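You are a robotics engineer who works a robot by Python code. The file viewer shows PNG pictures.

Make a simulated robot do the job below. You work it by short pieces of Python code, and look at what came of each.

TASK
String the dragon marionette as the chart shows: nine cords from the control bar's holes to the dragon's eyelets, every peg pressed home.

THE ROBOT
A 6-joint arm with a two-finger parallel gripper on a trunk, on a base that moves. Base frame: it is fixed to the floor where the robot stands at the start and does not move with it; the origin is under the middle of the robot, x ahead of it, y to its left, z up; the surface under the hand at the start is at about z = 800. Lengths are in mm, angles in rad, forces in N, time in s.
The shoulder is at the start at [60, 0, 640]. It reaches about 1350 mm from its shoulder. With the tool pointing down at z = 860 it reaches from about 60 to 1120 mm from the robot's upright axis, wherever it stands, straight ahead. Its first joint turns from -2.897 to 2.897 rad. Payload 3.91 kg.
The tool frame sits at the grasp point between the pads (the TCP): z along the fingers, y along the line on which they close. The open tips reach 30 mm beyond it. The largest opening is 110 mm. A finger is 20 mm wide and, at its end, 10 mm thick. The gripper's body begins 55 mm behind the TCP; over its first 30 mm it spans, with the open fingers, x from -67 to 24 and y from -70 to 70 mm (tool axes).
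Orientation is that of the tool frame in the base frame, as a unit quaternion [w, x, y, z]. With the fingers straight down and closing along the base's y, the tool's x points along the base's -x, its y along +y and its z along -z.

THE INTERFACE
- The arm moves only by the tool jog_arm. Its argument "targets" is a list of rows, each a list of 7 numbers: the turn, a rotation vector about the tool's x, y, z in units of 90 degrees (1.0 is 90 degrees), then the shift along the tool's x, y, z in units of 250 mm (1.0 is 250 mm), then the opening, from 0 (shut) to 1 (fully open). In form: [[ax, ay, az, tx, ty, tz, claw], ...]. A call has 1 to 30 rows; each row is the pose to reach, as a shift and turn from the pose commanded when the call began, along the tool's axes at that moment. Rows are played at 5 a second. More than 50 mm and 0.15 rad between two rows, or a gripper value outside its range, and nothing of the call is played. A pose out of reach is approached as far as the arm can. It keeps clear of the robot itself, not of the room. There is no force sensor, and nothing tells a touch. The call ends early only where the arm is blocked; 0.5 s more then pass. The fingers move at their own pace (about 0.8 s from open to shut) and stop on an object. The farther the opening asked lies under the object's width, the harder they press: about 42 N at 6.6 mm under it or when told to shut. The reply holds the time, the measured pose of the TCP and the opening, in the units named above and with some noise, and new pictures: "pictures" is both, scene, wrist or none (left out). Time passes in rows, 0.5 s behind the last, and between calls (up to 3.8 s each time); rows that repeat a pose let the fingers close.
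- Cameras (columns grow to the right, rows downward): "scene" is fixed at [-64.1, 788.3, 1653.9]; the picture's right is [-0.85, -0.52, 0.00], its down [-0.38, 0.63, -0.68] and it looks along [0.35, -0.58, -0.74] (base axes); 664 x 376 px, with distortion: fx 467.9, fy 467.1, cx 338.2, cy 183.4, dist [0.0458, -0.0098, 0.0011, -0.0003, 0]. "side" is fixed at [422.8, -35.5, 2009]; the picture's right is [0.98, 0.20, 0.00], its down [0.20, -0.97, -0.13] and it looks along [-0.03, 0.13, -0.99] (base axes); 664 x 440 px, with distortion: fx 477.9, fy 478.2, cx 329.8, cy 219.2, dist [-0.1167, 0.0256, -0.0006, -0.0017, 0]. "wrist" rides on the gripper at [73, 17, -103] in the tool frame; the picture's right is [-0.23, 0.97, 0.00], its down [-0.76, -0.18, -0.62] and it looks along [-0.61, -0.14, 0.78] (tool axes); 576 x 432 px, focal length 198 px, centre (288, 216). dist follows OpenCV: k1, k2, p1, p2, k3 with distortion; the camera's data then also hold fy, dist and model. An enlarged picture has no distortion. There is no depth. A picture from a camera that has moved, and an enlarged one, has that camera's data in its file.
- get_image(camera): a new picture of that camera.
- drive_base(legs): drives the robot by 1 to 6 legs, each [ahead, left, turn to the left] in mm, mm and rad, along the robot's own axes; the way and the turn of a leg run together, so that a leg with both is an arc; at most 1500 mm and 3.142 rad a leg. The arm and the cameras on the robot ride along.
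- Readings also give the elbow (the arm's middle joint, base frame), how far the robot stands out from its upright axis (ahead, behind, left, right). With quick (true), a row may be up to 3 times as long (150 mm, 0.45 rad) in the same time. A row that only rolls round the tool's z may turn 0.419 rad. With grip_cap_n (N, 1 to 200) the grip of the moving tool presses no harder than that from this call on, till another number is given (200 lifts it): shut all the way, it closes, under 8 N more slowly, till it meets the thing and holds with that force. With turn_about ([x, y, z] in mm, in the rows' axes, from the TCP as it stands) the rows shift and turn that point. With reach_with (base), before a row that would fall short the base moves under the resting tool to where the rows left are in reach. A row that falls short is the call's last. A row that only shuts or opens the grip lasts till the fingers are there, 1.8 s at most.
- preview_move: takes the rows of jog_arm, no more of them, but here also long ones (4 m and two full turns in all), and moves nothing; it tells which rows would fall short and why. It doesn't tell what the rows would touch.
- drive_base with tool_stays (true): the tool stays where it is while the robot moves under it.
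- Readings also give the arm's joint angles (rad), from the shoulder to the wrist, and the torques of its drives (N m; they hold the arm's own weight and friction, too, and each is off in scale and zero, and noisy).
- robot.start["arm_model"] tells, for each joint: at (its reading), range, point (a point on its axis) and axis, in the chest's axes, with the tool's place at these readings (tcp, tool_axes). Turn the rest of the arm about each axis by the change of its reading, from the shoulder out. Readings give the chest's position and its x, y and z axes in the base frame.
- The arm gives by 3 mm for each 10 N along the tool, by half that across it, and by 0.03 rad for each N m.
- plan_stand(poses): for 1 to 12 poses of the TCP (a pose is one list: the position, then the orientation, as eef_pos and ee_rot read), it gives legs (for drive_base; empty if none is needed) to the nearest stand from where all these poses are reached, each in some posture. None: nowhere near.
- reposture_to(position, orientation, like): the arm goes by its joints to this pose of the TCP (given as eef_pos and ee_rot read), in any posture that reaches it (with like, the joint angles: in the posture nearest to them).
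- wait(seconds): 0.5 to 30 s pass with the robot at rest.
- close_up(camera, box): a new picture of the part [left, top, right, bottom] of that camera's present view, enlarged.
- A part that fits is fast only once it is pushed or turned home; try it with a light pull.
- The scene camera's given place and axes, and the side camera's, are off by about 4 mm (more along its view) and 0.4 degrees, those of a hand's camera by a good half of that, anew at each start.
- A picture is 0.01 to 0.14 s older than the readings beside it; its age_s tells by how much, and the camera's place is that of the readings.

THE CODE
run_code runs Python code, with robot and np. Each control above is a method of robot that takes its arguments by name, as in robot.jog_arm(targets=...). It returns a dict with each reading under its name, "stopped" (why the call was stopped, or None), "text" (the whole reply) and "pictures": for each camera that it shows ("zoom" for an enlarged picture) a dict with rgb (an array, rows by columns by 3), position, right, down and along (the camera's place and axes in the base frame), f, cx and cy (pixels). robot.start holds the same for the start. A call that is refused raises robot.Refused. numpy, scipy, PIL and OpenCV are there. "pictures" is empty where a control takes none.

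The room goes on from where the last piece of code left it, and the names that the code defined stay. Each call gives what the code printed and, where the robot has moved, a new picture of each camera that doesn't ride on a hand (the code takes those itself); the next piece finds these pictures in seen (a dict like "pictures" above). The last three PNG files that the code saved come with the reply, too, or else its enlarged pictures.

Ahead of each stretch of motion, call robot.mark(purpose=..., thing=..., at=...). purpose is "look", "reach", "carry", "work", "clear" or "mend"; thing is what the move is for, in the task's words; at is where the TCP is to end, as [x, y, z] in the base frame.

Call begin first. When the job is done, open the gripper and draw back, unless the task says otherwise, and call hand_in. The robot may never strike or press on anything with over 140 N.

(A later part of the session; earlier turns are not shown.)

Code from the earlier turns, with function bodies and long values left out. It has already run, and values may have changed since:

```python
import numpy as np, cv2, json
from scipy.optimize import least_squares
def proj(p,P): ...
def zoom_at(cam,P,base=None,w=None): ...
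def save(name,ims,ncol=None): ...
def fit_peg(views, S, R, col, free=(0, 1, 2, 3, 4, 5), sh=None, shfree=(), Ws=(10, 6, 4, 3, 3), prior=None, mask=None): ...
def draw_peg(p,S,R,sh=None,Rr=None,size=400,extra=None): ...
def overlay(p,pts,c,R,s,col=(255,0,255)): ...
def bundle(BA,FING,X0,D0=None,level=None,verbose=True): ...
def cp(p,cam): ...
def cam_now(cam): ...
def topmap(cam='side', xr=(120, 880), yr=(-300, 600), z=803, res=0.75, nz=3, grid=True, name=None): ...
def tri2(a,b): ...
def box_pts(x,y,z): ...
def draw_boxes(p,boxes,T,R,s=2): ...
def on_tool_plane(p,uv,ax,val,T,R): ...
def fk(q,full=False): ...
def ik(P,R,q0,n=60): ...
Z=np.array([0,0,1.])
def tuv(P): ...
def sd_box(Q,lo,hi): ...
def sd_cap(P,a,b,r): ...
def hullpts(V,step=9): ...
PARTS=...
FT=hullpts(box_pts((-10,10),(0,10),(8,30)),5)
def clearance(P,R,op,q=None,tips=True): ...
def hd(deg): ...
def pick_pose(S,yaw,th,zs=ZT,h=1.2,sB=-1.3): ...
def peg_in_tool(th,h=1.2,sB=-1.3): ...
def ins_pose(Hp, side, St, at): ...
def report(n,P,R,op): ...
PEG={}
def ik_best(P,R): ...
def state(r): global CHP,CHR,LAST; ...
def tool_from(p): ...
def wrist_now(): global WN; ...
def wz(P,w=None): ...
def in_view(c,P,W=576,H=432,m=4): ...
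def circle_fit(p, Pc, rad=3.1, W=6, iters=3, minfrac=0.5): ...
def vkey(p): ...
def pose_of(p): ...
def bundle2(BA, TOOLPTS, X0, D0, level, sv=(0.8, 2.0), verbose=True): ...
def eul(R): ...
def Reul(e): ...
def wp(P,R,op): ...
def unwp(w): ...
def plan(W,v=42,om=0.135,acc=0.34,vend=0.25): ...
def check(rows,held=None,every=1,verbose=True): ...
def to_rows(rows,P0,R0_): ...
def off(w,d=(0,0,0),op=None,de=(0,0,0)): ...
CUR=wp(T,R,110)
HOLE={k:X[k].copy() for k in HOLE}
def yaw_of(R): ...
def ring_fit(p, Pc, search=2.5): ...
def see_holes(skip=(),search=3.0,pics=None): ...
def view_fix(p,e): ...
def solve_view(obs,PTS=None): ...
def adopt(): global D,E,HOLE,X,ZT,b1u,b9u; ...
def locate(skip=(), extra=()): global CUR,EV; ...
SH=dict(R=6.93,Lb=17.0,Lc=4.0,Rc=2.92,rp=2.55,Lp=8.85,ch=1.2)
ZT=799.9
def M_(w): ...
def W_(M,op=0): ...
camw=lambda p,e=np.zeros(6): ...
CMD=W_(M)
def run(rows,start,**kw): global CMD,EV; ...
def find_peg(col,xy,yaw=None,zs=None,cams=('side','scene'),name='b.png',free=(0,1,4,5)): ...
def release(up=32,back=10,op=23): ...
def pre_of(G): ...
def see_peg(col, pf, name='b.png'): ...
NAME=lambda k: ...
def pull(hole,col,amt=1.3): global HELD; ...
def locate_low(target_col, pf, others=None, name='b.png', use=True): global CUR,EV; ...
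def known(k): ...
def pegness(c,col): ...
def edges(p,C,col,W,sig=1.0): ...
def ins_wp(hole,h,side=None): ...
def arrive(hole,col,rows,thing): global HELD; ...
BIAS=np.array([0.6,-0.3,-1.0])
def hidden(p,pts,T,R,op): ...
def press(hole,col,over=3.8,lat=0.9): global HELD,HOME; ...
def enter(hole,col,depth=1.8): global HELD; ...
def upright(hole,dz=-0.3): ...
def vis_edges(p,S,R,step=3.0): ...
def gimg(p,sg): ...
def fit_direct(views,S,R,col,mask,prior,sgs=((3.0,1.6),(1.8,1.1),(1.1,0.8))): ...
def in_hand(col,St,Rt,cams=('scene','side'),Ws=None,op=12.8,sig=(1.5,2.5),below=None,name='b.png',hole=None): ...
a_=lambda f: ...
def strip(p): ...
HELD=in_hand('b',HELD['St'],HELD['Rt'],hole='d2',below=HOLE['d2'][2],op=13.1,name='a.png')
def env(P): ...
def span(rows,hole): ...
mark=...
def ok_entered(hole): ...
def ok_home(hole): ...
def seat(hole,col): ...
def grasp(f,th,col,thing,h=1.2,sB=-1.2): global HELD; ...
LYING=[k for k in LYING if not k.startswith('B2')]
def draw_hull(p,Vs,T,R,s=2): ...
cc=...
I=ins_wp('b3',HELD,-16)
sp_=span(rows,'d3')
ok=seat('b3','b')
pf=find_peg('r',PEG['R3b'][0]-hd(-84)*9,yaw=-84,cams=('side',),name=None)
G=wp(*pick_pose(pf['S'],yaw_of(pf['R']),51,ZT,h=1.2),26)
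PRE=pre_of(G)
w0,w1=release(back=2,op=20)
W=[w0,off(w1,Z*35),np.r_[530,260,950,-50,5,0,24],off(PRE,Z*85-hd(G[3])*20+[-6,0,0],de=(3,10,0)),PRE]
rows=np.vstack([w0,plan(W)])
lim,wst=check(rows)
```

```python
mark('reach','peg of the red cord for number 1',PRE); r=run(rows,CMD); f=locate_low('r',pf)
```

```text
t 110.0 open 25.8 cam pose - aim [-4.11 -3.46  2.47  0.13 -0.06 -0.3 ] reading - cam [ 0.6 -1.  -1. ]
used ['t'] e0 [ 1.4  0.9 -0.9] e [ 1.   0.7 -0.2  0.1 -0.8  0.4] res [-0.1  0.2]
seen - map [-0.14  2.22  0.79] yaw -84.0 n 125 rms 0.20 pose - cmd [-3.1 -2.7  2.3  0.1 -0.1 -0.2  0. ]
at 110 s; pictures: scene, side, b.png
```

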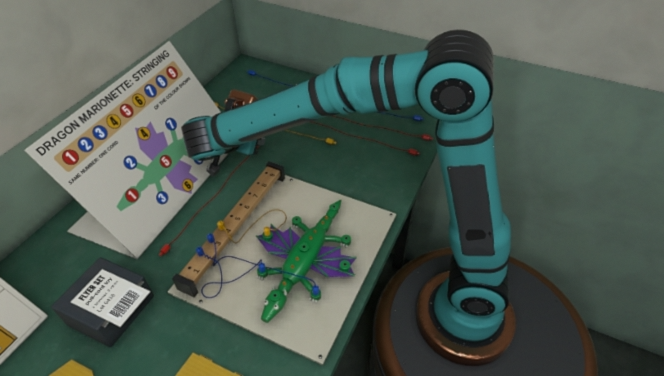

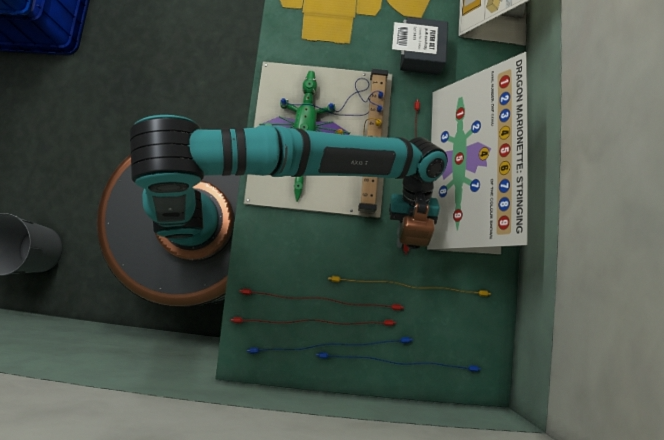

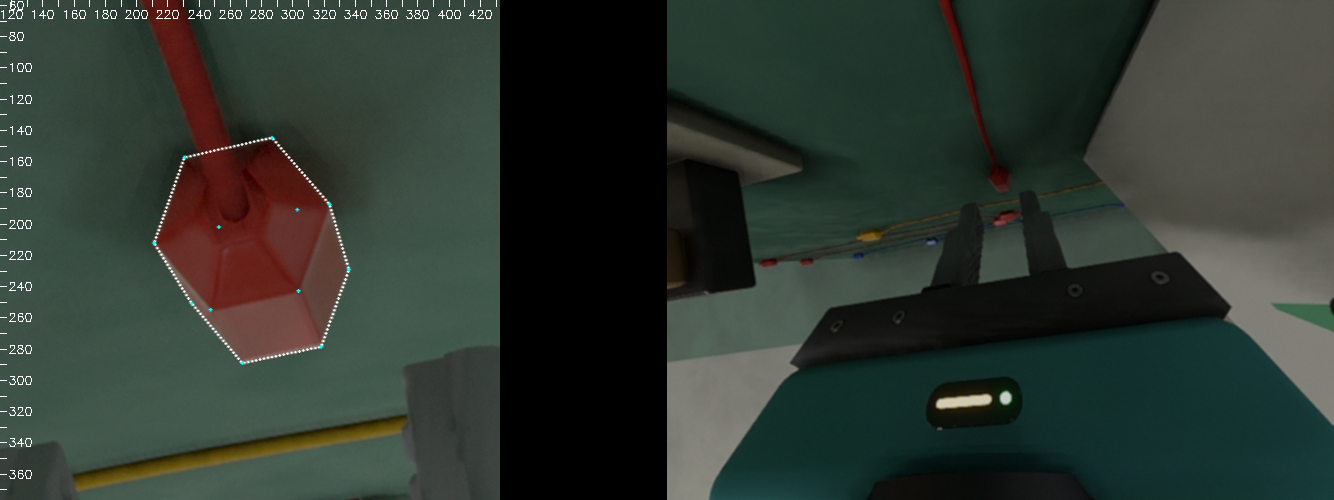

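```python
print(r['joint torques'],r['joint angles'])
ims=[]
for n in ('bl','br','tl','tr'):
    z=cp(zoom_at('side',cc[n][0],cam_now('side')),'side'); ims.append(overlay(z,cc[n][0],proj(z,cc[n][0]),40,3))
T,R=unwp(CUR); pc=cp(view_fix(wz(cc['br'][0]),EV),'wrist'); ims.append(overlay(pc,cc['br'][0],proj(pc,cc['br'][0]),60,2))
save('a.png',ims)
c=T+R@[0,0,-70]
ims=[draw_hull(cp(zoom_at(cam,c,cam_now(cam),w=130),cam),[PARTS[k] for k in ('block','cam','body')]+[FT+[0,12.9,0],(FT+[0,12.9,0])*[1,-1,1]],T,R,1) for cam in ('scene','side')]
save('b.png',ims)
```

```text
[1.46, -34.12, -0.01, -18.39, -1.03, 0.77, 0.0] [-0.312, 0.194, 0.0, 1.904, -0.885, 1.389, 2.105]
at 110 s; pictures: a.png, b.png
```

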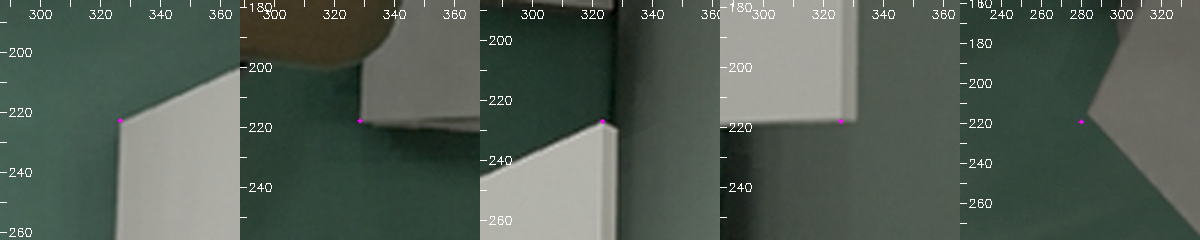

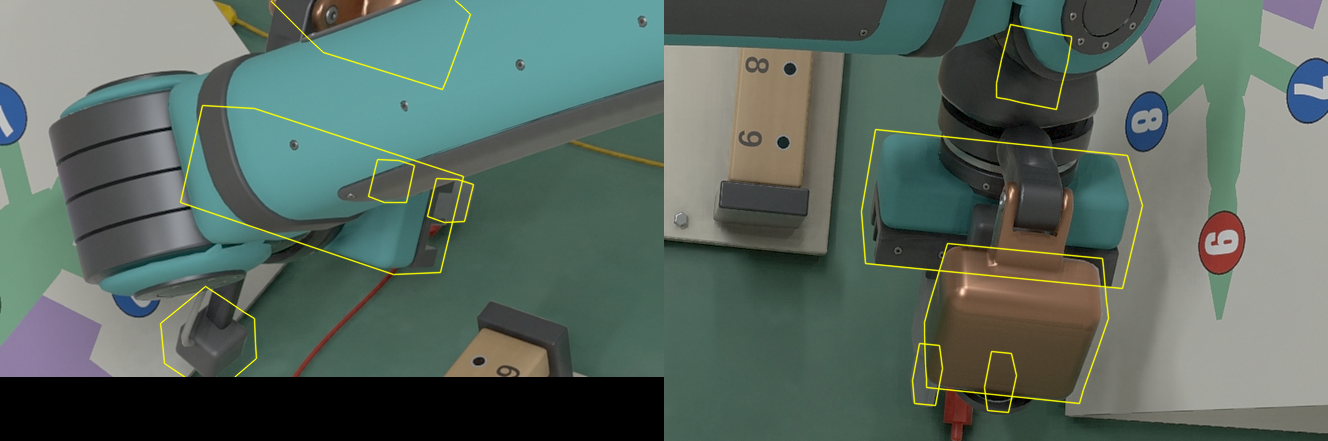

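```python
zc=wz(cc['br'][0]); zt=wz(pf['S']-pf['R'][:,2]*8); pt=cp(view_fix(zt,EV),'wrist'); uvt=proj(pt,f['S']-f['R'][:,2]*8)
T,R=tool_from(WN); e0=np.r_[(np.array(LAST['eef_pos'])-T)/2,0,0,0]
s=least_squares(lambda e:np.r_[(e-e0)/np.array([.6,.6,.6,2,2,2]),(proj(cp(view_fix(zc,e),'wrist'),cc['br'][0])-[283,215])/1.5,(proj(cp(view_fix(zt,e),'wrist'),pf['S']-pf['R'][:,2]*8)-uvt)/0.8],e0)
print(s.x,s.fun[6:]); EV=s.x; CUR=wp(*tool_from(view_fix(WN,EV)),CUR[6]); print(CUR-CMD)
r=grasp(pf,51,'r','peg of the red cord for number 1',h=1.1,sB=-1.4); print(CUR-CMD)
```

```text
[ 1.047 -0.513 -0.554  0.283 -2.336 -0.475] [ 0.335  1.71   0.017 -1.021]
[-3.023 -3.969  1.918 -0.059 -0.056 -0.087  0.   ]
t 111.7 open 12.4 cam pose - aim [-2.65 -2.21  0.24  0.11 -0.15 -0.4 ] reading - cam [-0.2  0.5 -0.8]
in hand [-3.83 -0.08 37.41] along 31.27 tilt 39.6 ay -0.000 n [194] scores [np.float64(1.38), np.float64(1.02)] spread 2.15
planned [-2.61 -0.   37.79] finger corner to shoulder 1.8
[-2.647 -2.206  0.243  0.106 -0.148 -0.398  0.   ]
at 112 s; pictures: scene, side, b.png
```

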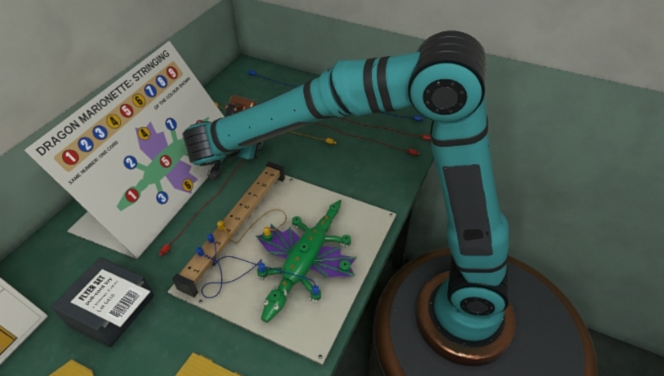

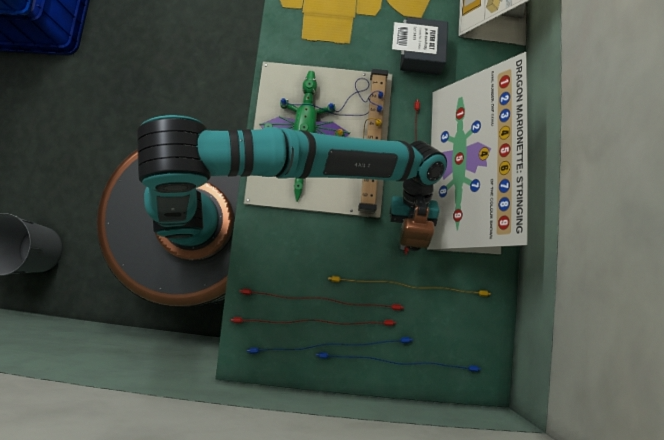

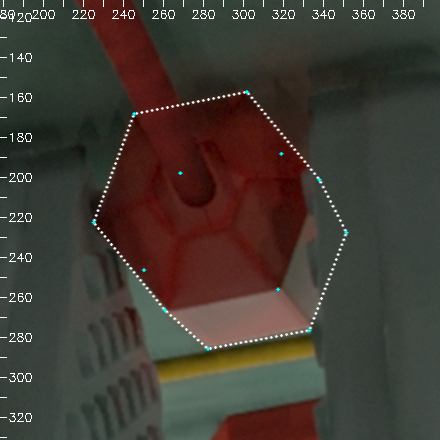

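```python
LYING=[k for k in LYING if k!='R3b']
I=ins_wp('b1',HELD,-17); PRE=off(I,Z*14.5+BIAS); report('ins',*unwp(I),20)
W=[CMD,off(CMD,Z*75+[-8,15,0],de=(1,7,0)),np.r_[555,320,950,-62,-12,0,0],np.r_[520,490,955,-32,16,0,0],off(PRE,Z*55+[0,3,0],de=(0,-3,0)),PRE]
rows=plan(W,v=36); lim,wst=check(rows)
if lim>0.05 and min(v[0] for v in wst.values())>8: arrive('b1','r',rows,'red cord to bar hole 1')
```

```text
ins [-0.52  0.3   1.63  0.49  1.7   0.76] lim 0.31 [(1.2, 'tip', 'bar'), (5.0, 'finger', 'pegs'), (14.7, 'block', 'chart'), (30.7, 'hinge', 'chart')]
rows 20 lim 0.27 dq 0.10 q6 1.37 end q [-0.52  0.3   1.62  0.49  1.72  0.77] [(11.0, 'tip', 'table', 0), (15.8, 'body', 'chart', 0), (19.8, 'finger', 'pegs', 19), (21.0, 'block', 'chart', 19)]
t 116.1 open 12.4 cam pose - aim [-2.8   0.19 -0.49  0.14  0.13  0.01] reading - cam [ 0.6 -1.9  1.1]
holes ['b9', 'd1', 'd5', 'd6', 'd7', 'd8', 'd9'] e [ 1.4 -0.8  1.3  0.1 -0.8 -0.9] sd [0.28 0.2  0.2 ] res 0.49
pose - cmd [-1.36 -0.57  0.75  0.1   0.09  0.03  0.  ]
in hand [-3.52 -0.24 37.37] along 31.38 tilt 38.7 ay -0.012 n [191, 182] scores [np.float64(1.4), np.float64(1.4)] spread 0.01
shoulder-hole [-1.01 -0.95 14.48] tip-hole [-1.19 -1.01  5.63] lean deg [-1.2 -0.3]
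[0.6, -41.77, -0.8, -19.47, 0.51, 0.72, -0.07]
at 116 s; pictures: scene, side, b.png, a.png
```

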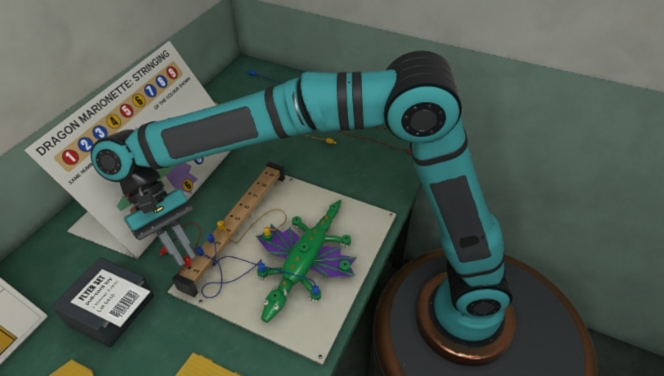

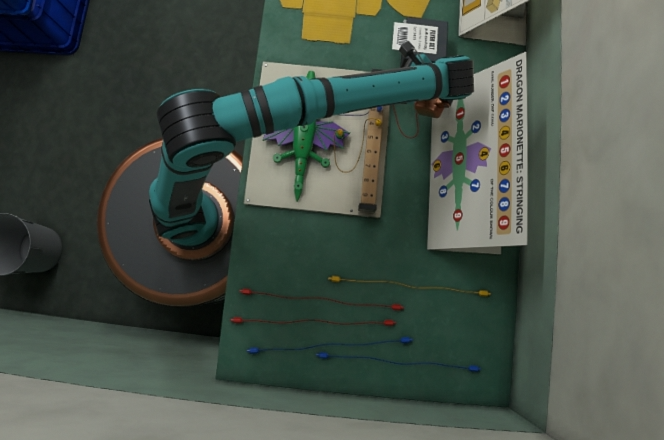

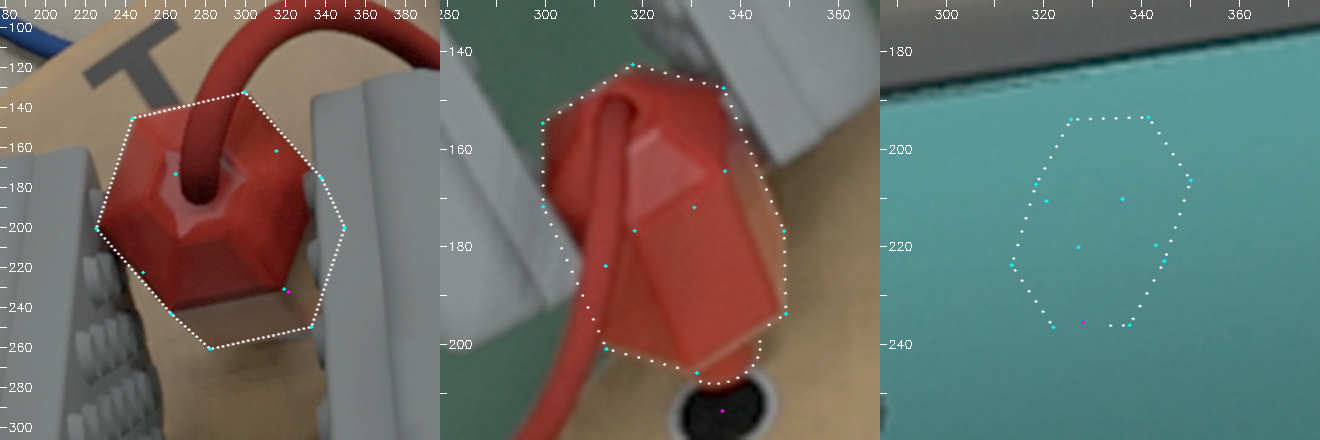

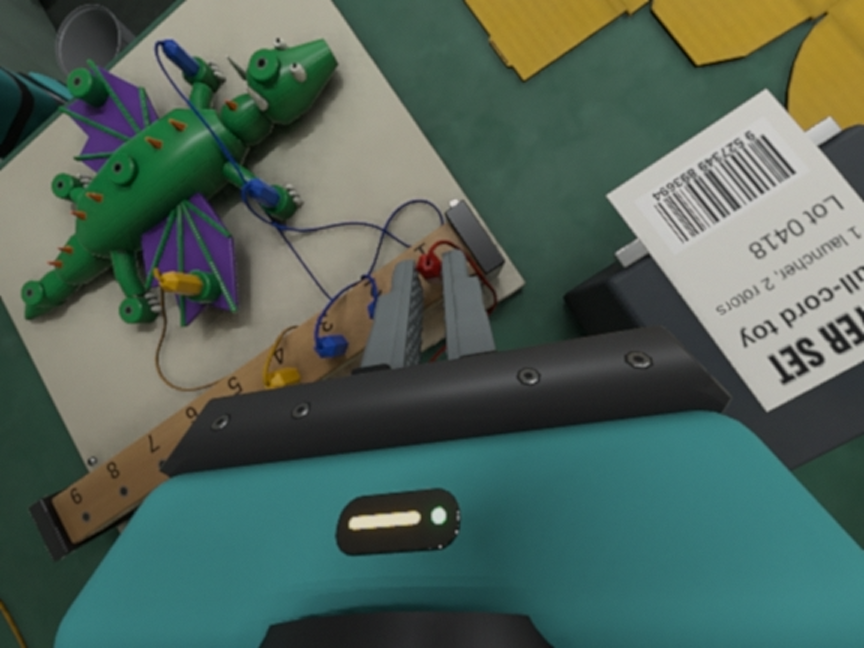

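```python
ok=seat('b1','r'); print(ok)
try: pf=find_peg('r',PEG['R3a'][0]-hd(96)*9,yaw=96,cams=('scene',),name='a.png',free=(0,1,4)); print(PEG['R3a'])
except Exception as ex: print(ex)
```

```text
--enter
t 117.0 open 12.4 cam pose - aim [-1.68  0.66  0.65 -0.18  0.08 -0.29] reading - cam [ 1.3 -2.1  0.6]
holes ['b9', 'd1', 'd5', 'd6', 'd7', 'd8', 'd9'] e [ 1.  -1.   0.3  1.7 -0.6 -1. ] sd [0.27 0.19 0.19] res 0.53
pose - cmd [-0.63 -0.23  0.93 -0.15  0.08 -0.15  0.  ] expected [-0.75  0.19  1.01]
in hand [-3.42 -0.22 37.53] along 31.75 tilt 37.8 ay -0.010 n [191, 170] scores [np.float64(1.37), np.float64(1.37), np.float64(1.37)] spread 0.05
shoulder-hole [-0.03 -0.32  6.9 ] tip-hole [-0.2  -0.38 -1.95] lean deg [-1.  -0.4]
[1.82, -38.85, -0.03, -17.79, -0.17, 0.79, -0.01]
entered True
--press
shift [-0.17  0.21  0.  ]
t 117.9 open 12.4 cam pose - aim [ 0.53 -0.48  4.86 -0.27  0.3  -0.48] reading - cam [-1.3  0.1 -0.1]
holes ['b8', 'b9', 'd1', 'd5', 'd6', 'd7', 'd8'] e [-0.9  0.1  0.3  1.6 -0.4 -0.6] sd [0.25 0.19 0.17] res 0.52
pose - cmd [-0.32 -0.35  5.18 -0.23  0.3  -0.36  0.  ]
in hand [-3.43 -0.15 37.59] along 31.79 tilt 37.8 ay -0.005 n [191, 170] scores [np.float64(1.39), np.float64(1.39), np.float64(1.39)] spread 0.01
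shoulder-hole [ 0.09 -0.15 -0.06] tip-hole [-0.1  -0.19 -8.91] lean deg [-1.2 -0.2]
[1.09, -33.47, 0.18, -15.33, -0.82, -0.85, 0.0]
home True
--pull
t 118.6 open 12.4 cam pose - aim [-0.97 -0.61 -1.82 -0.36  0.03 -0.59] reading - cam [0.2 0.3 0.1]
holes ['b8', 'b9', 'd1', 'd5', 'd6', 'd7', 'd8'] e [ 0.5  0.3  0.5  0.9 -1.8 -0.1] sd [0.24 0.18 0.17] res 0.54
pose - cmd [-0.41 -0.29 -1.34 -0.3  -0.05 -0.49  0.  ] rise [-0.1   0.05 -0.04]
in hand [-3.44 -0.14 37.57] along 31.76 tilt 37.9 ay -0.004 n [191, 170] scores [np.float64(1.39), np.float64(1.39), np.float64(1.39)] spread 0.02
shoulder-hole [ 0.03 -0.11 -0.08] tip-hole [-0.1  -0.18 -8.93] lean deg [-0.8 -0.4]
[0.23, -42.85, -0.78, -20.54, 1.08, 0.65, -0.14]
home True
True
peg [559.1 484.2 805.9] yaw 101.1 pitch 0.0 n [19] rms 0.47
(array([560.992, 474.72 , 805.884]), np.float64(96.11435610718999))
at 119 s; pictures: scene, side, b.png, a.png
```

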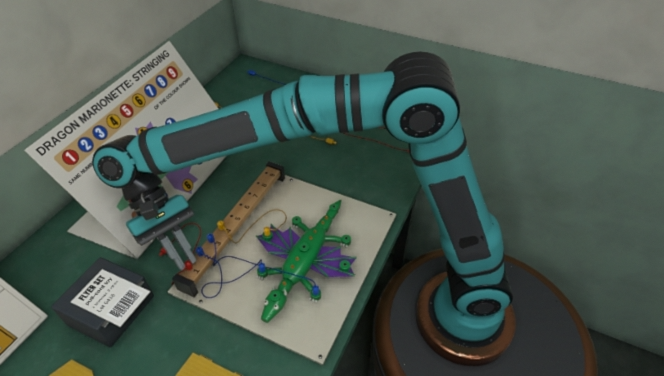

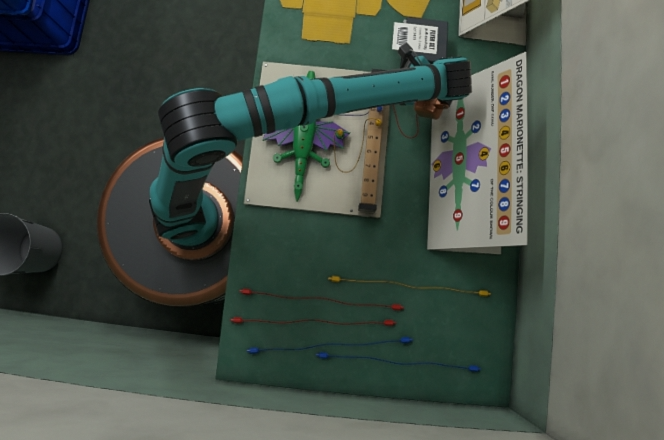

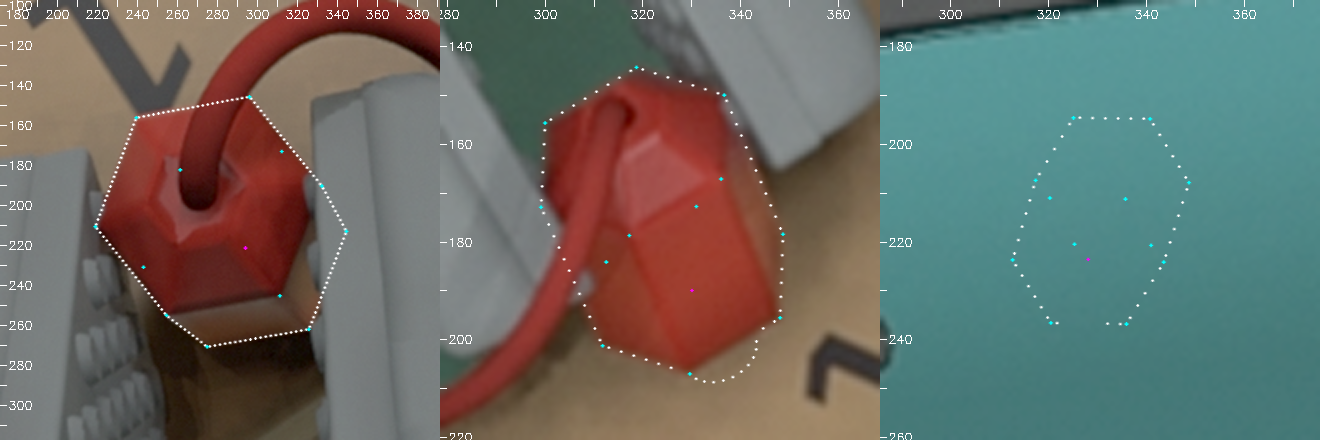

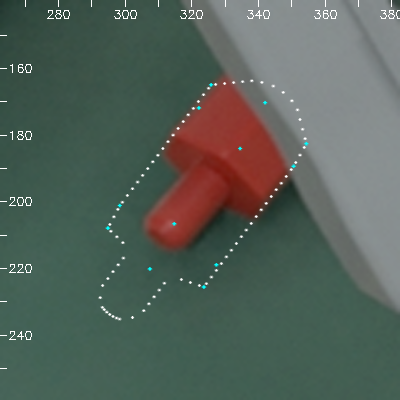

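```python
k0=known('R3a'); z=cp(zoom_at('scene',k0['S'],cam_now('scene')),'scene')
g=fit_peg([z],k0['S'],k0['R'],'r',free=(0,1,4),sh=SH,Ws=(5,3,3),mask=lambda p,C:((C[:,0]>=18)|(C[:,0]<6)|(C[:,1]<6)))
print(g['S']-k0['S'],yaw_of(g['R']),g['n'],g['rms']); save('a.png',draw_peg(z,g['S'],g['R'],Rr=60))
pf=k0
for th in (42,45,48):
    report('pick %d'%th,*pick_pose(pf['S'],yaw_of(pf['R']),th,ZT),26)
    St,at=peg_in_tool(th)
    for sd_ in (96,): report('   d1 %d'%sd_,*ins_pose(HOLE['d1'],sd_,St,at),23)
G=wp(*pick_pose(pf['S'],yaw_of(pf['R']),43,ZT,h=1.2),26); PRE=pre_of(G)
w0,w1=release(back=2,op=20)
W=[w0,off(w1,Z*40),np.r_[495,480,950,35,5,0,24],np.r_[548,458,915,85,-32,0,26],off(PRE,Z*45-hd(G[3])*5+[-4,0,0]),PRE]
rows=np.vstack([w0,plan(W)]); lim,wst=check(rows); print(wst)
```

```text
[ 0.177 -0.018  0.   ] 96.24736837888464 39 0.19929253289653082
pick 42 [-0.36  0.21  1.87  0.85  1.03 -1.76] lim 0.70 [(1.2, 'tip', 'table'), (9.7, 'body', 'chart'), (17.0, 'finger', 'chart'), (41.3, 'cam', 'table')]
   d1 96 [-1.07  0.13  1.92 -0.45  1.81 -0.55] lim 0.20 [(3.7, 'tip', 'dragon'), (23.0, 'finger', 'dragon'), (25.3, 'block', 'table'), (67.5, 'hinge', 'table')]
pick 45 [-0.35  0.21  1.88  0.92  1.04 -1.81] lim 0.68 [(1.2, 'tip', 'table'), (8.0, 'body', 'chart'), (16.6, 'finger', 'chart'), (34.0, 'cam', 'table')]
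   d1 96 [-1.06  0.12  1.92 -0.43  1.77 -0.55] lim 0.24 [(4.1, 'tip', 'dragon'), (23.6, 'finger', 'dragon'), (31.0, 'block', 'table'), (75.6, 'hinge', 'table')]
pick 48 [-0.34  0.22  1.89  0.98  1.06 -1.86] lim 0.67 [(1.2, 'tip', 'table'), (6.1, 'body', 'chart'), (15.9, 'finger', 'table'), (26.6, 'cam', 'table')]
   d1 96 [-1.06  0.1   1.92 -0.41  1.74 -0.56] lim 0.27 [(4.6, 'tip', 'dragon'), (24.1, 'finger', 'dragon'), (36.8, 'block', 'table'), (79.9, 'body', 'dragon')]
rows 23 lim 0.21 dq 0.20 q6 1.04 end q [-0.35  0.2   1.86  0.86  1.06 -1.76] [(2.5, 'tip', 'bar', 0), (6.3, 'finger', 'pegs', 0), (16.3, 'block', 'chart', 0), (17.3, 'body', 'chart', 22)]
{'body': (17.3, 'chart', 22), 'block': (16.3, 'chart', 0), 'hinge': (33.2, 'chart', 0), 'cam': (54.9, 'table', 22), 'tip': (2.5, 'bar', 0), 'finger': (6.3, 'pegs', 0), 'wrist': (55.3, 'chart', 0), 'fore': (73.3, 'chart', 0), 'upper': (72.3, 'table', 0)}
at 119 s; pictures: a.png
```

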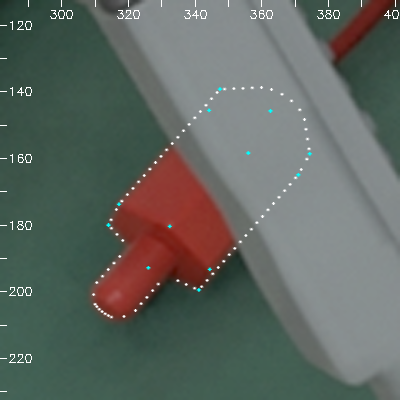

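```python
mark('reach','second peg of the red cord for number 1',PRE); r=run(rows,CMD); f=locate_low('r',pf)
```

```text
t 124.1 open 25.3 cam pose - aim [-4.72  1.41 -0.97 -0.15  0.08  0.3 ] reading - cam [ 1.6 -0.2 -0.5]
used ['t'] e0 [ 1.9 -0.5  0.4] e [ 1.4 -0.5  0.2  0.4 -0.8 -0.1] res [ 0.1 -0.1]
seen - map [-0.09 -1.89  0.84] yaw 96.5 n 124 rms 0.21 pose - cmd [-3.3  0.9 -0.7 -0.1  0.1  0.2  0. ]
at 124 s; pictures: scene, side, b.png
```

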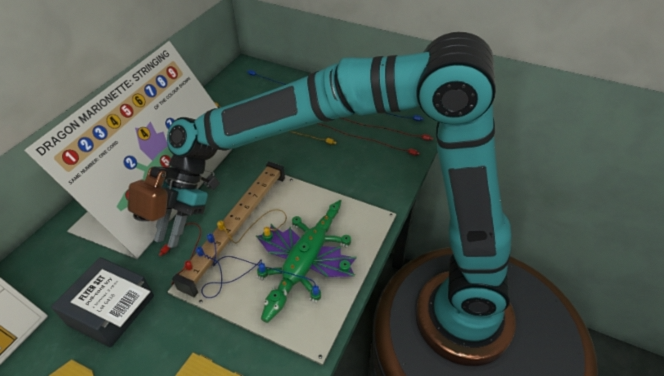

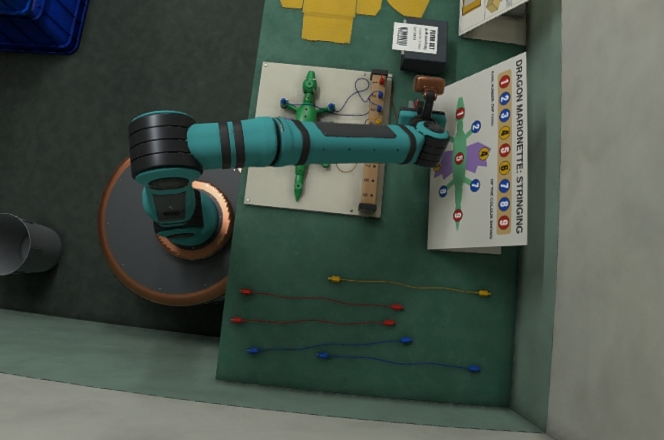

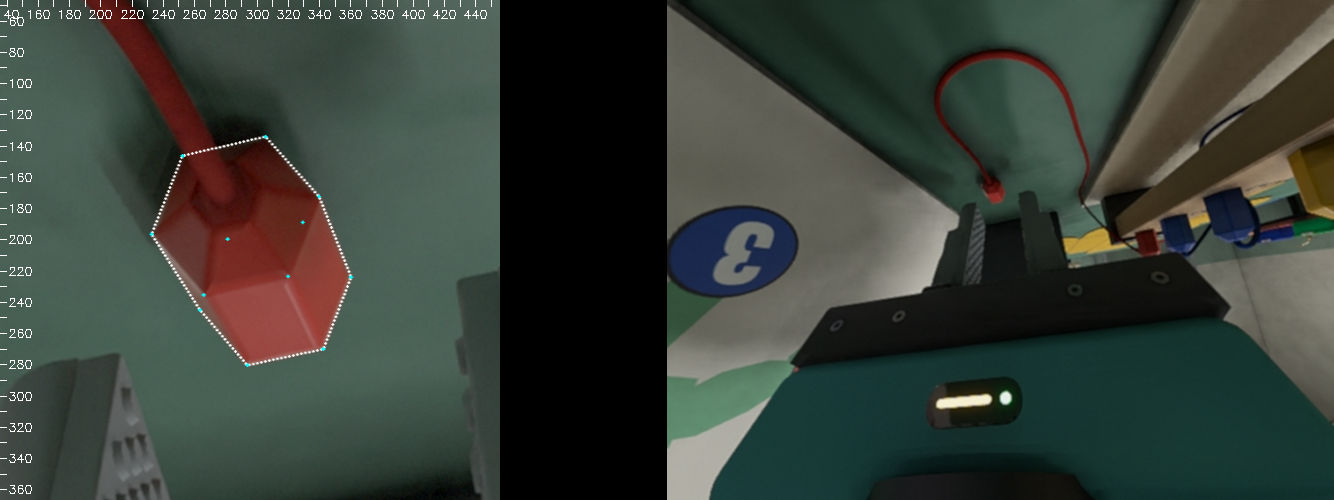

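```python
r=grasp(pf,43,'r','second peg of the red cord for number 1',h=0.8,sB=-1.0); print(CUR-CMD)
LYING=[k for k in LYING if k!='R3a']
I=ins_wp('d1',HELD,96); PRE=off(I,Z*14.5+BIAS); report('ins',*unwp(I),23)
W=[CMD,off(CMD,Z*110+[-10,0,0],de=(0,6,0)),np.r_[510,505,1140,96,-10,0,0],np.r_[345,520,1165,96,25,0,0],np.r_[270,480,1020,96,44,0,0],off(PRE,Z*60),PRE]
rows=plan(W,v=40); lim,wst=check(rows); sp_=span(rows,'b1'); print(sp_)
```

```text
t 125.7 open 12.3 cam pose - aim [-3.5   0.7  -2.02 -0.38  0.31  0.44] reading - cam [1.3 0.8 1.2]
in hand [-5.69  0.35 36.46] along 28.75 tilt 47.7 ay 0.022 n [199] scores [np.float64(1.35), np.float64(1.38)] spread 0.35
planned [-4.98 -0.   36.85] finger corner to shoulder 1.2
[-3.504  0.7   -2.024 -0.383  0.306  0.437  0.   ]
ins [-1.07  0.13  1.92 -0.45  1.8  -0.55] lim 0.20 [(3.1, 'tip', 'dragon'), (22.4, 'finger', 'dragon'), (25.7, 'block', 'table'), (68.2, 'hinge', 'table')]
rows 23 lim -0.07 dq 0.12 q6 1.05 end q [-1.07  0.12  1.9  -0.45  1.83 -0.56] [(14.7, 'tip', 'dragon', 22), (15.8, 'body', 'chart', 0), (31.1, 'finger', 'table', 0), (39.2, 'block', 'table', 22)]
[124. 113. 108. 115. 133. 158. 188. 218. 248. 274. 292. 303. 308. 305. 292. 273. 255. 238. 219. 201. 190. 186. 185.]
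at 126 s; pictures: scene, side, b.png
```

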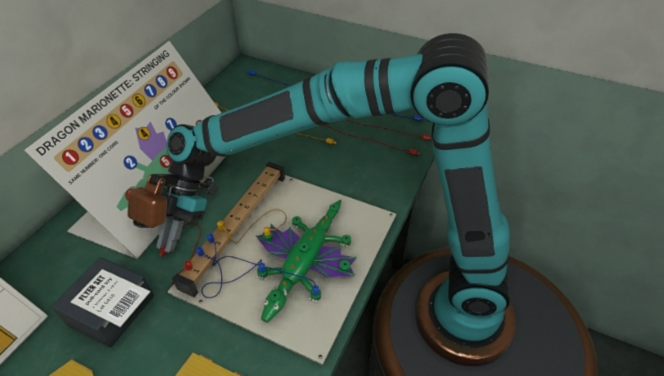

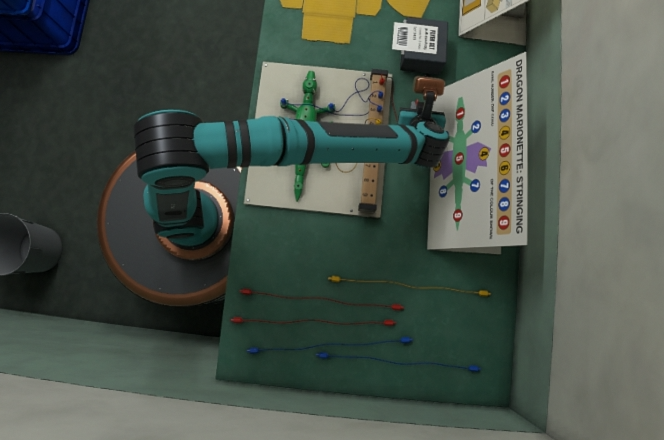

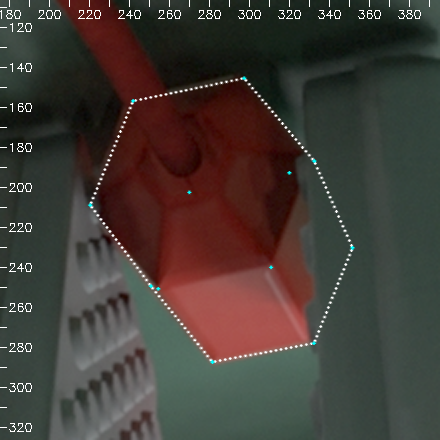

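```python
def tidy():
    a=HELD['Rt'][:,2].copy(); a[1]=0; a/=np.linalg.norm(a); HELD['St'][1]=-0.1; HELD['Rt']=np.c_[[0,-1,0],np.cross(a,[0,-1,0]),a]
tidy(); I=ins_wp('d1',HELD,96); PRE=off(I,Z*14.5+BIAS)
W=[CMD,off(CMD,Z*110+[-10,0,0],de=(0,5,0)),np.r_[510,505,1150,96,-20,0,0],np.r_[340,520,1165,96,8,0,0],np.r_[262,480,1010,96,32,0,0],off(PRE,Z*55,de=(0,-1,0)),PRE]
rows=plan(W,v=40); lim,wst=check(rows); sp_=span(rows,'b1'); print(sp_)
if lim>0.05 and sp_.max()<328: arrive('d1','r',rows,'red cord to eyelet 1')
```

```text
rows 23 lim 0.10 dq 0.10 q6 1.05 end q [-1.07  0.12  1.9  -0.45  1.83 -0.56] [(14.7, 'tip', 'dragon', 22), (15.7, 'body', 'chart', 0), (31.1, 'finger', 'table', 0), (39.2, 'block', 'table', 22)]
[124. 113. 108. 115. 133. 159. 189. 220. 250. 276. 294. 304. 309. 304. 291. 273. 256. 239. 221. 202. 191. 187. 186.]
t 130.8 open 12.3 cam pose - aim [-0.28  0.6   1.54  0.15 -0.18  0.24] reading - cam [ 0.4 -1.2 -0.4]
holes ['b5', 'b6', 'b7', 'b8', 'd5', 'd6', 'd7', 'd8'] e [ 0.2 -0.7 -0.1 -0.2 -2.4 -0.9] sd [0.19 0.16 0.2 ] res 0.26
pose - cmd [-0.07 -0.07  1.44 -0.05 -0.15  0.05  0.  ]
in hand [-6.22 -0.04 37.05] along 29.08 tilt 48.8 ay 0.004 n [197, 118] scores [np.float64(1.46), np.float64(1.46)] spread 0.01
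shoulder-hole [ 0.47 -0.43 14.16] tip-hole [ 0.41 -0.24  5.32] lean deg [-0.4  1.2]
[0.69, -29.38, -0.12, -17.11, -0.49, 0.99, -0.14]
at 131 s; pictures: scene, side, b.png, a.png
```

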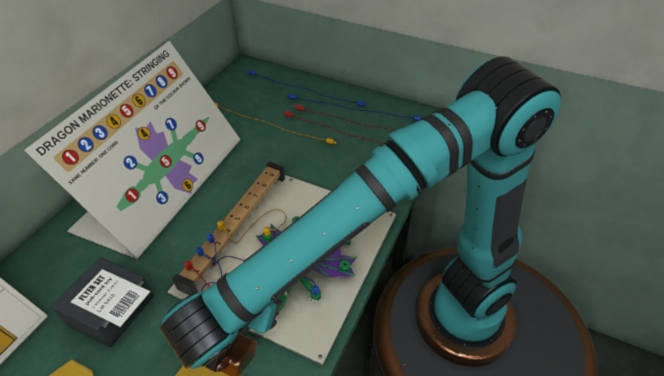

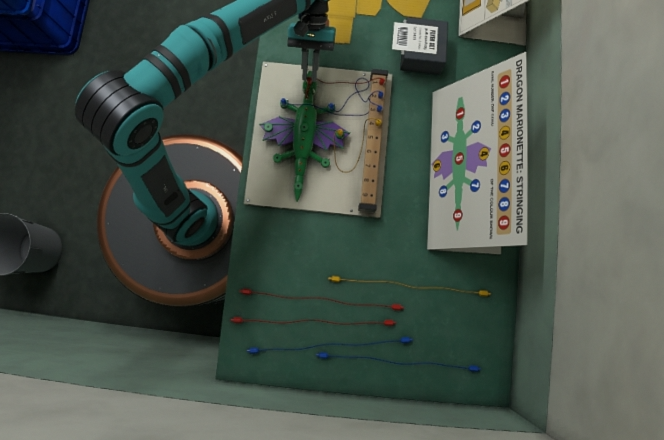

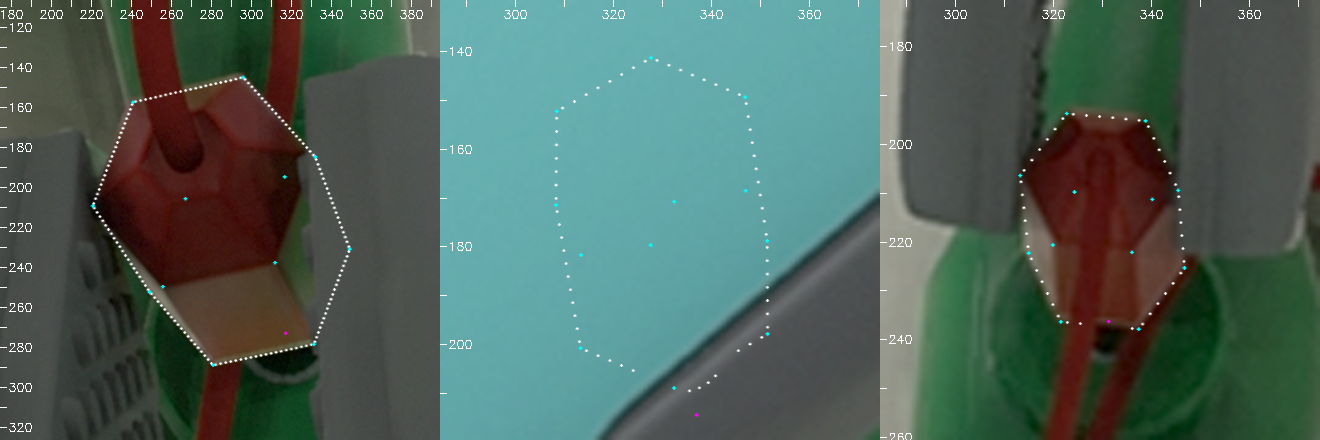

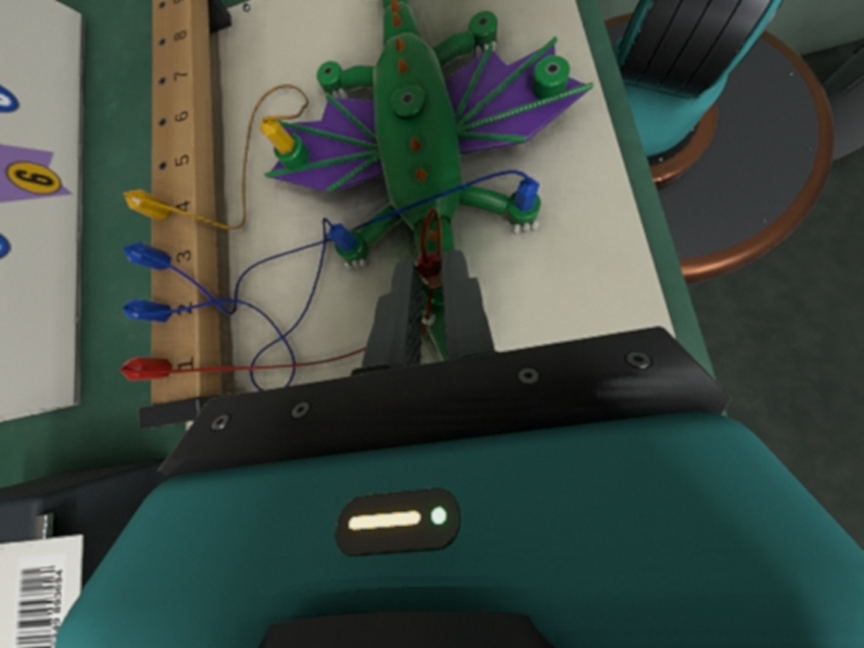

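```python
z=cp(zoom_at('side',HOLE['d1']+[40,0,0],cam_now('side')),'side'); a=overlay(z,HOLE['d1'],proj(z,HOLE['d1']+[25,0,0]),170,2.2)
z=cp(view_fix(wz(HOLE['d1'],w=130),EV),'wrist'); b=overlay(z,HOLE['d1'],proj(z,HOLE['d1']),210,1.78)
save('a.png',[a,b])
```

```text
at 131 s; pictures: a.png
```

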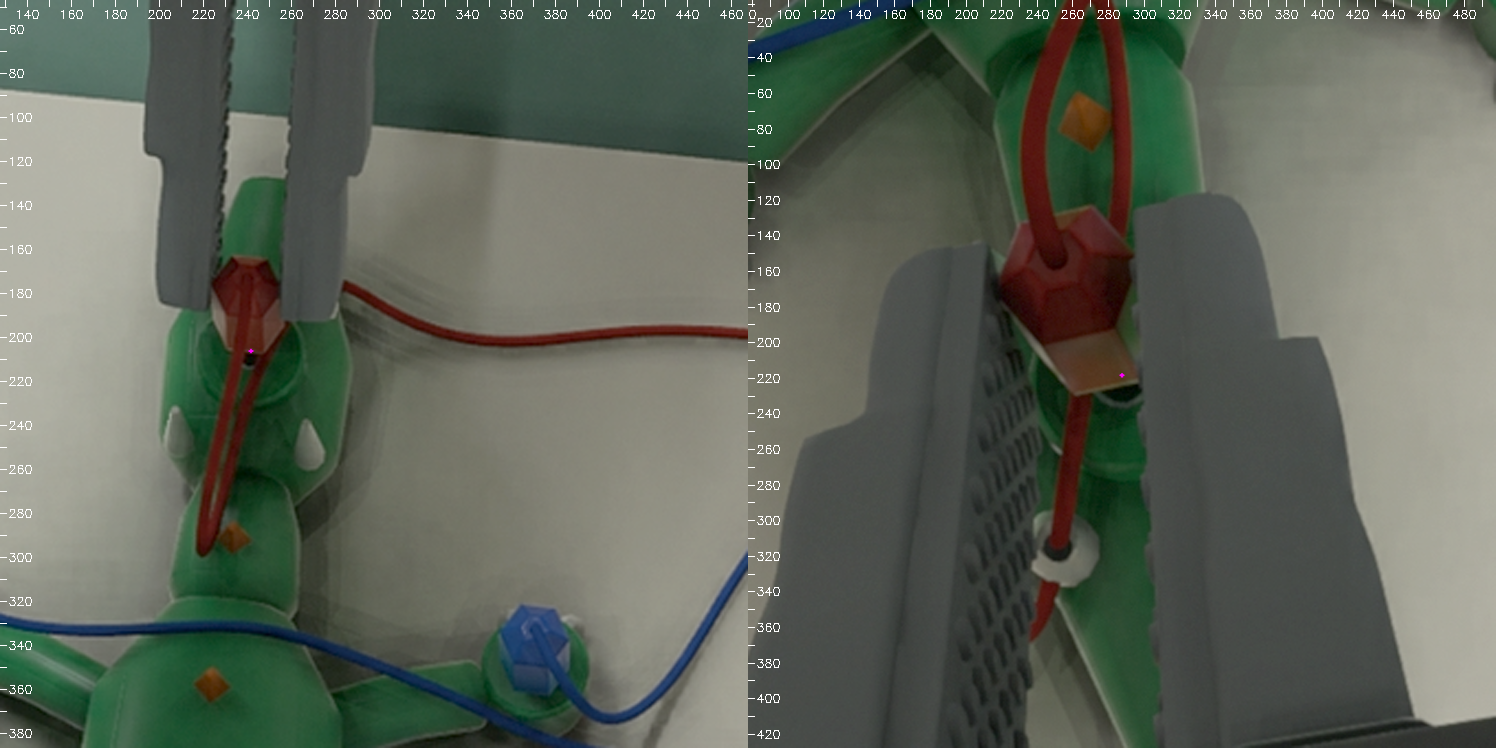

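```python
I=ins_wp('d1',HELD,96); PRE=off(I,Z*14+[0.3,0,-1.2]); e_=np.array(PRE[3:])
W=[CMD,off(CMD,Z*50+[12,3,0],de=(0,-4,0)),np.r_[[365,478,1035],e_-[0,14,0,0]],np.r_[[395,470,915],e_-[0,4,0,0]],np.r_[[320,455,888],e_],off(PRE,Z*16+[3,0,0]),PRE]
rows=plan(W,v=34); lim,wst=check(rows); print(span(rows,'b1'),rows[:,:3].round())
if lim>0.05 and min(v[0] for v in wst.values())>10:
    _m=mark; mark=lambda p,t,w:_m('mend',t,w); arrive('d1','r',rows,'red cord number 1, off the head eyelet'); mark=_m
z=cp(zoom_at('side',HOLE['d1']+[40,0,0],cam_now('side')),'side'); save('c.png',overlay(z,HOLE['d1'],proj(z,HOLE['d1']+[40,0,0]),200,1.8))
```

```text
rows 14 lim 0.09 dq 0.07 q6 1.83 end q [-1.07  0.13  1.9  -0.46  1.84 -0.56] [(14.6, 'tip', 'dragon', 13), (32.1, 'finger', 'dragon', 13), (37.0, 'block', 'table', 13), (78.6, 'hinge', 'table', 13)]
[184. 180. 176. 176. 180. 182. 154. 123. 104. 114. 141. 169. 184. 186.] [[ 278.  448.  873.]
 [ 285.  450.  894.]
 [ 298.  454.  925.]
 [ 314.  460.  953.]
 [ 331.  466.  981.]
 [ 354.  473. 1004.]
 [ 377.  475.  985.]
 [ 384.  472.  953.]
 [ 380.  468.  921.]
 [ 355.  462.  901.]
 [ 323.  456.  890.]
 [ 293.  450.  882.]
 [ 278.  448.  870.]
 [ 275.  447.  863.]]
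t 134.2 open 12.3 cam pose - aim [-1.03 -1.45  0.66  0.11  0.02  0.18] reading - cam [-0.7 -0.3 -0.2]
holes ['b5', 'b6', 'b7', 'b8', 'b9', 'd5', 'd6', 'd7', 'd8'] e [ 0.3 -0.3 -0.6 -1.  -2.1 -2.1] sd [0.18 0.16 0.18] res 0.55
pose - cmd [-0.77 -1.77  0.07 -0.13  0.09  0.01  0.  ]
in hand [-6.35 -0.12 37.29] along 29.40 tilt 48.7 ay 0.004 n [193, 121] scores [np.float64(1.4), np.float64(1.4)] spread 0.02
shoulder-hole [-0.39 -1.87 12.61] tip-hole [-0.42 -1.91  3.76] lean deg [-0.2 -0.3]
[-0.01, -30.66, -0.35, -18.15, -0.54, 1.02, 0.06]
at 134 s; pictures: scene, side, b.png, a.png, c.png
```

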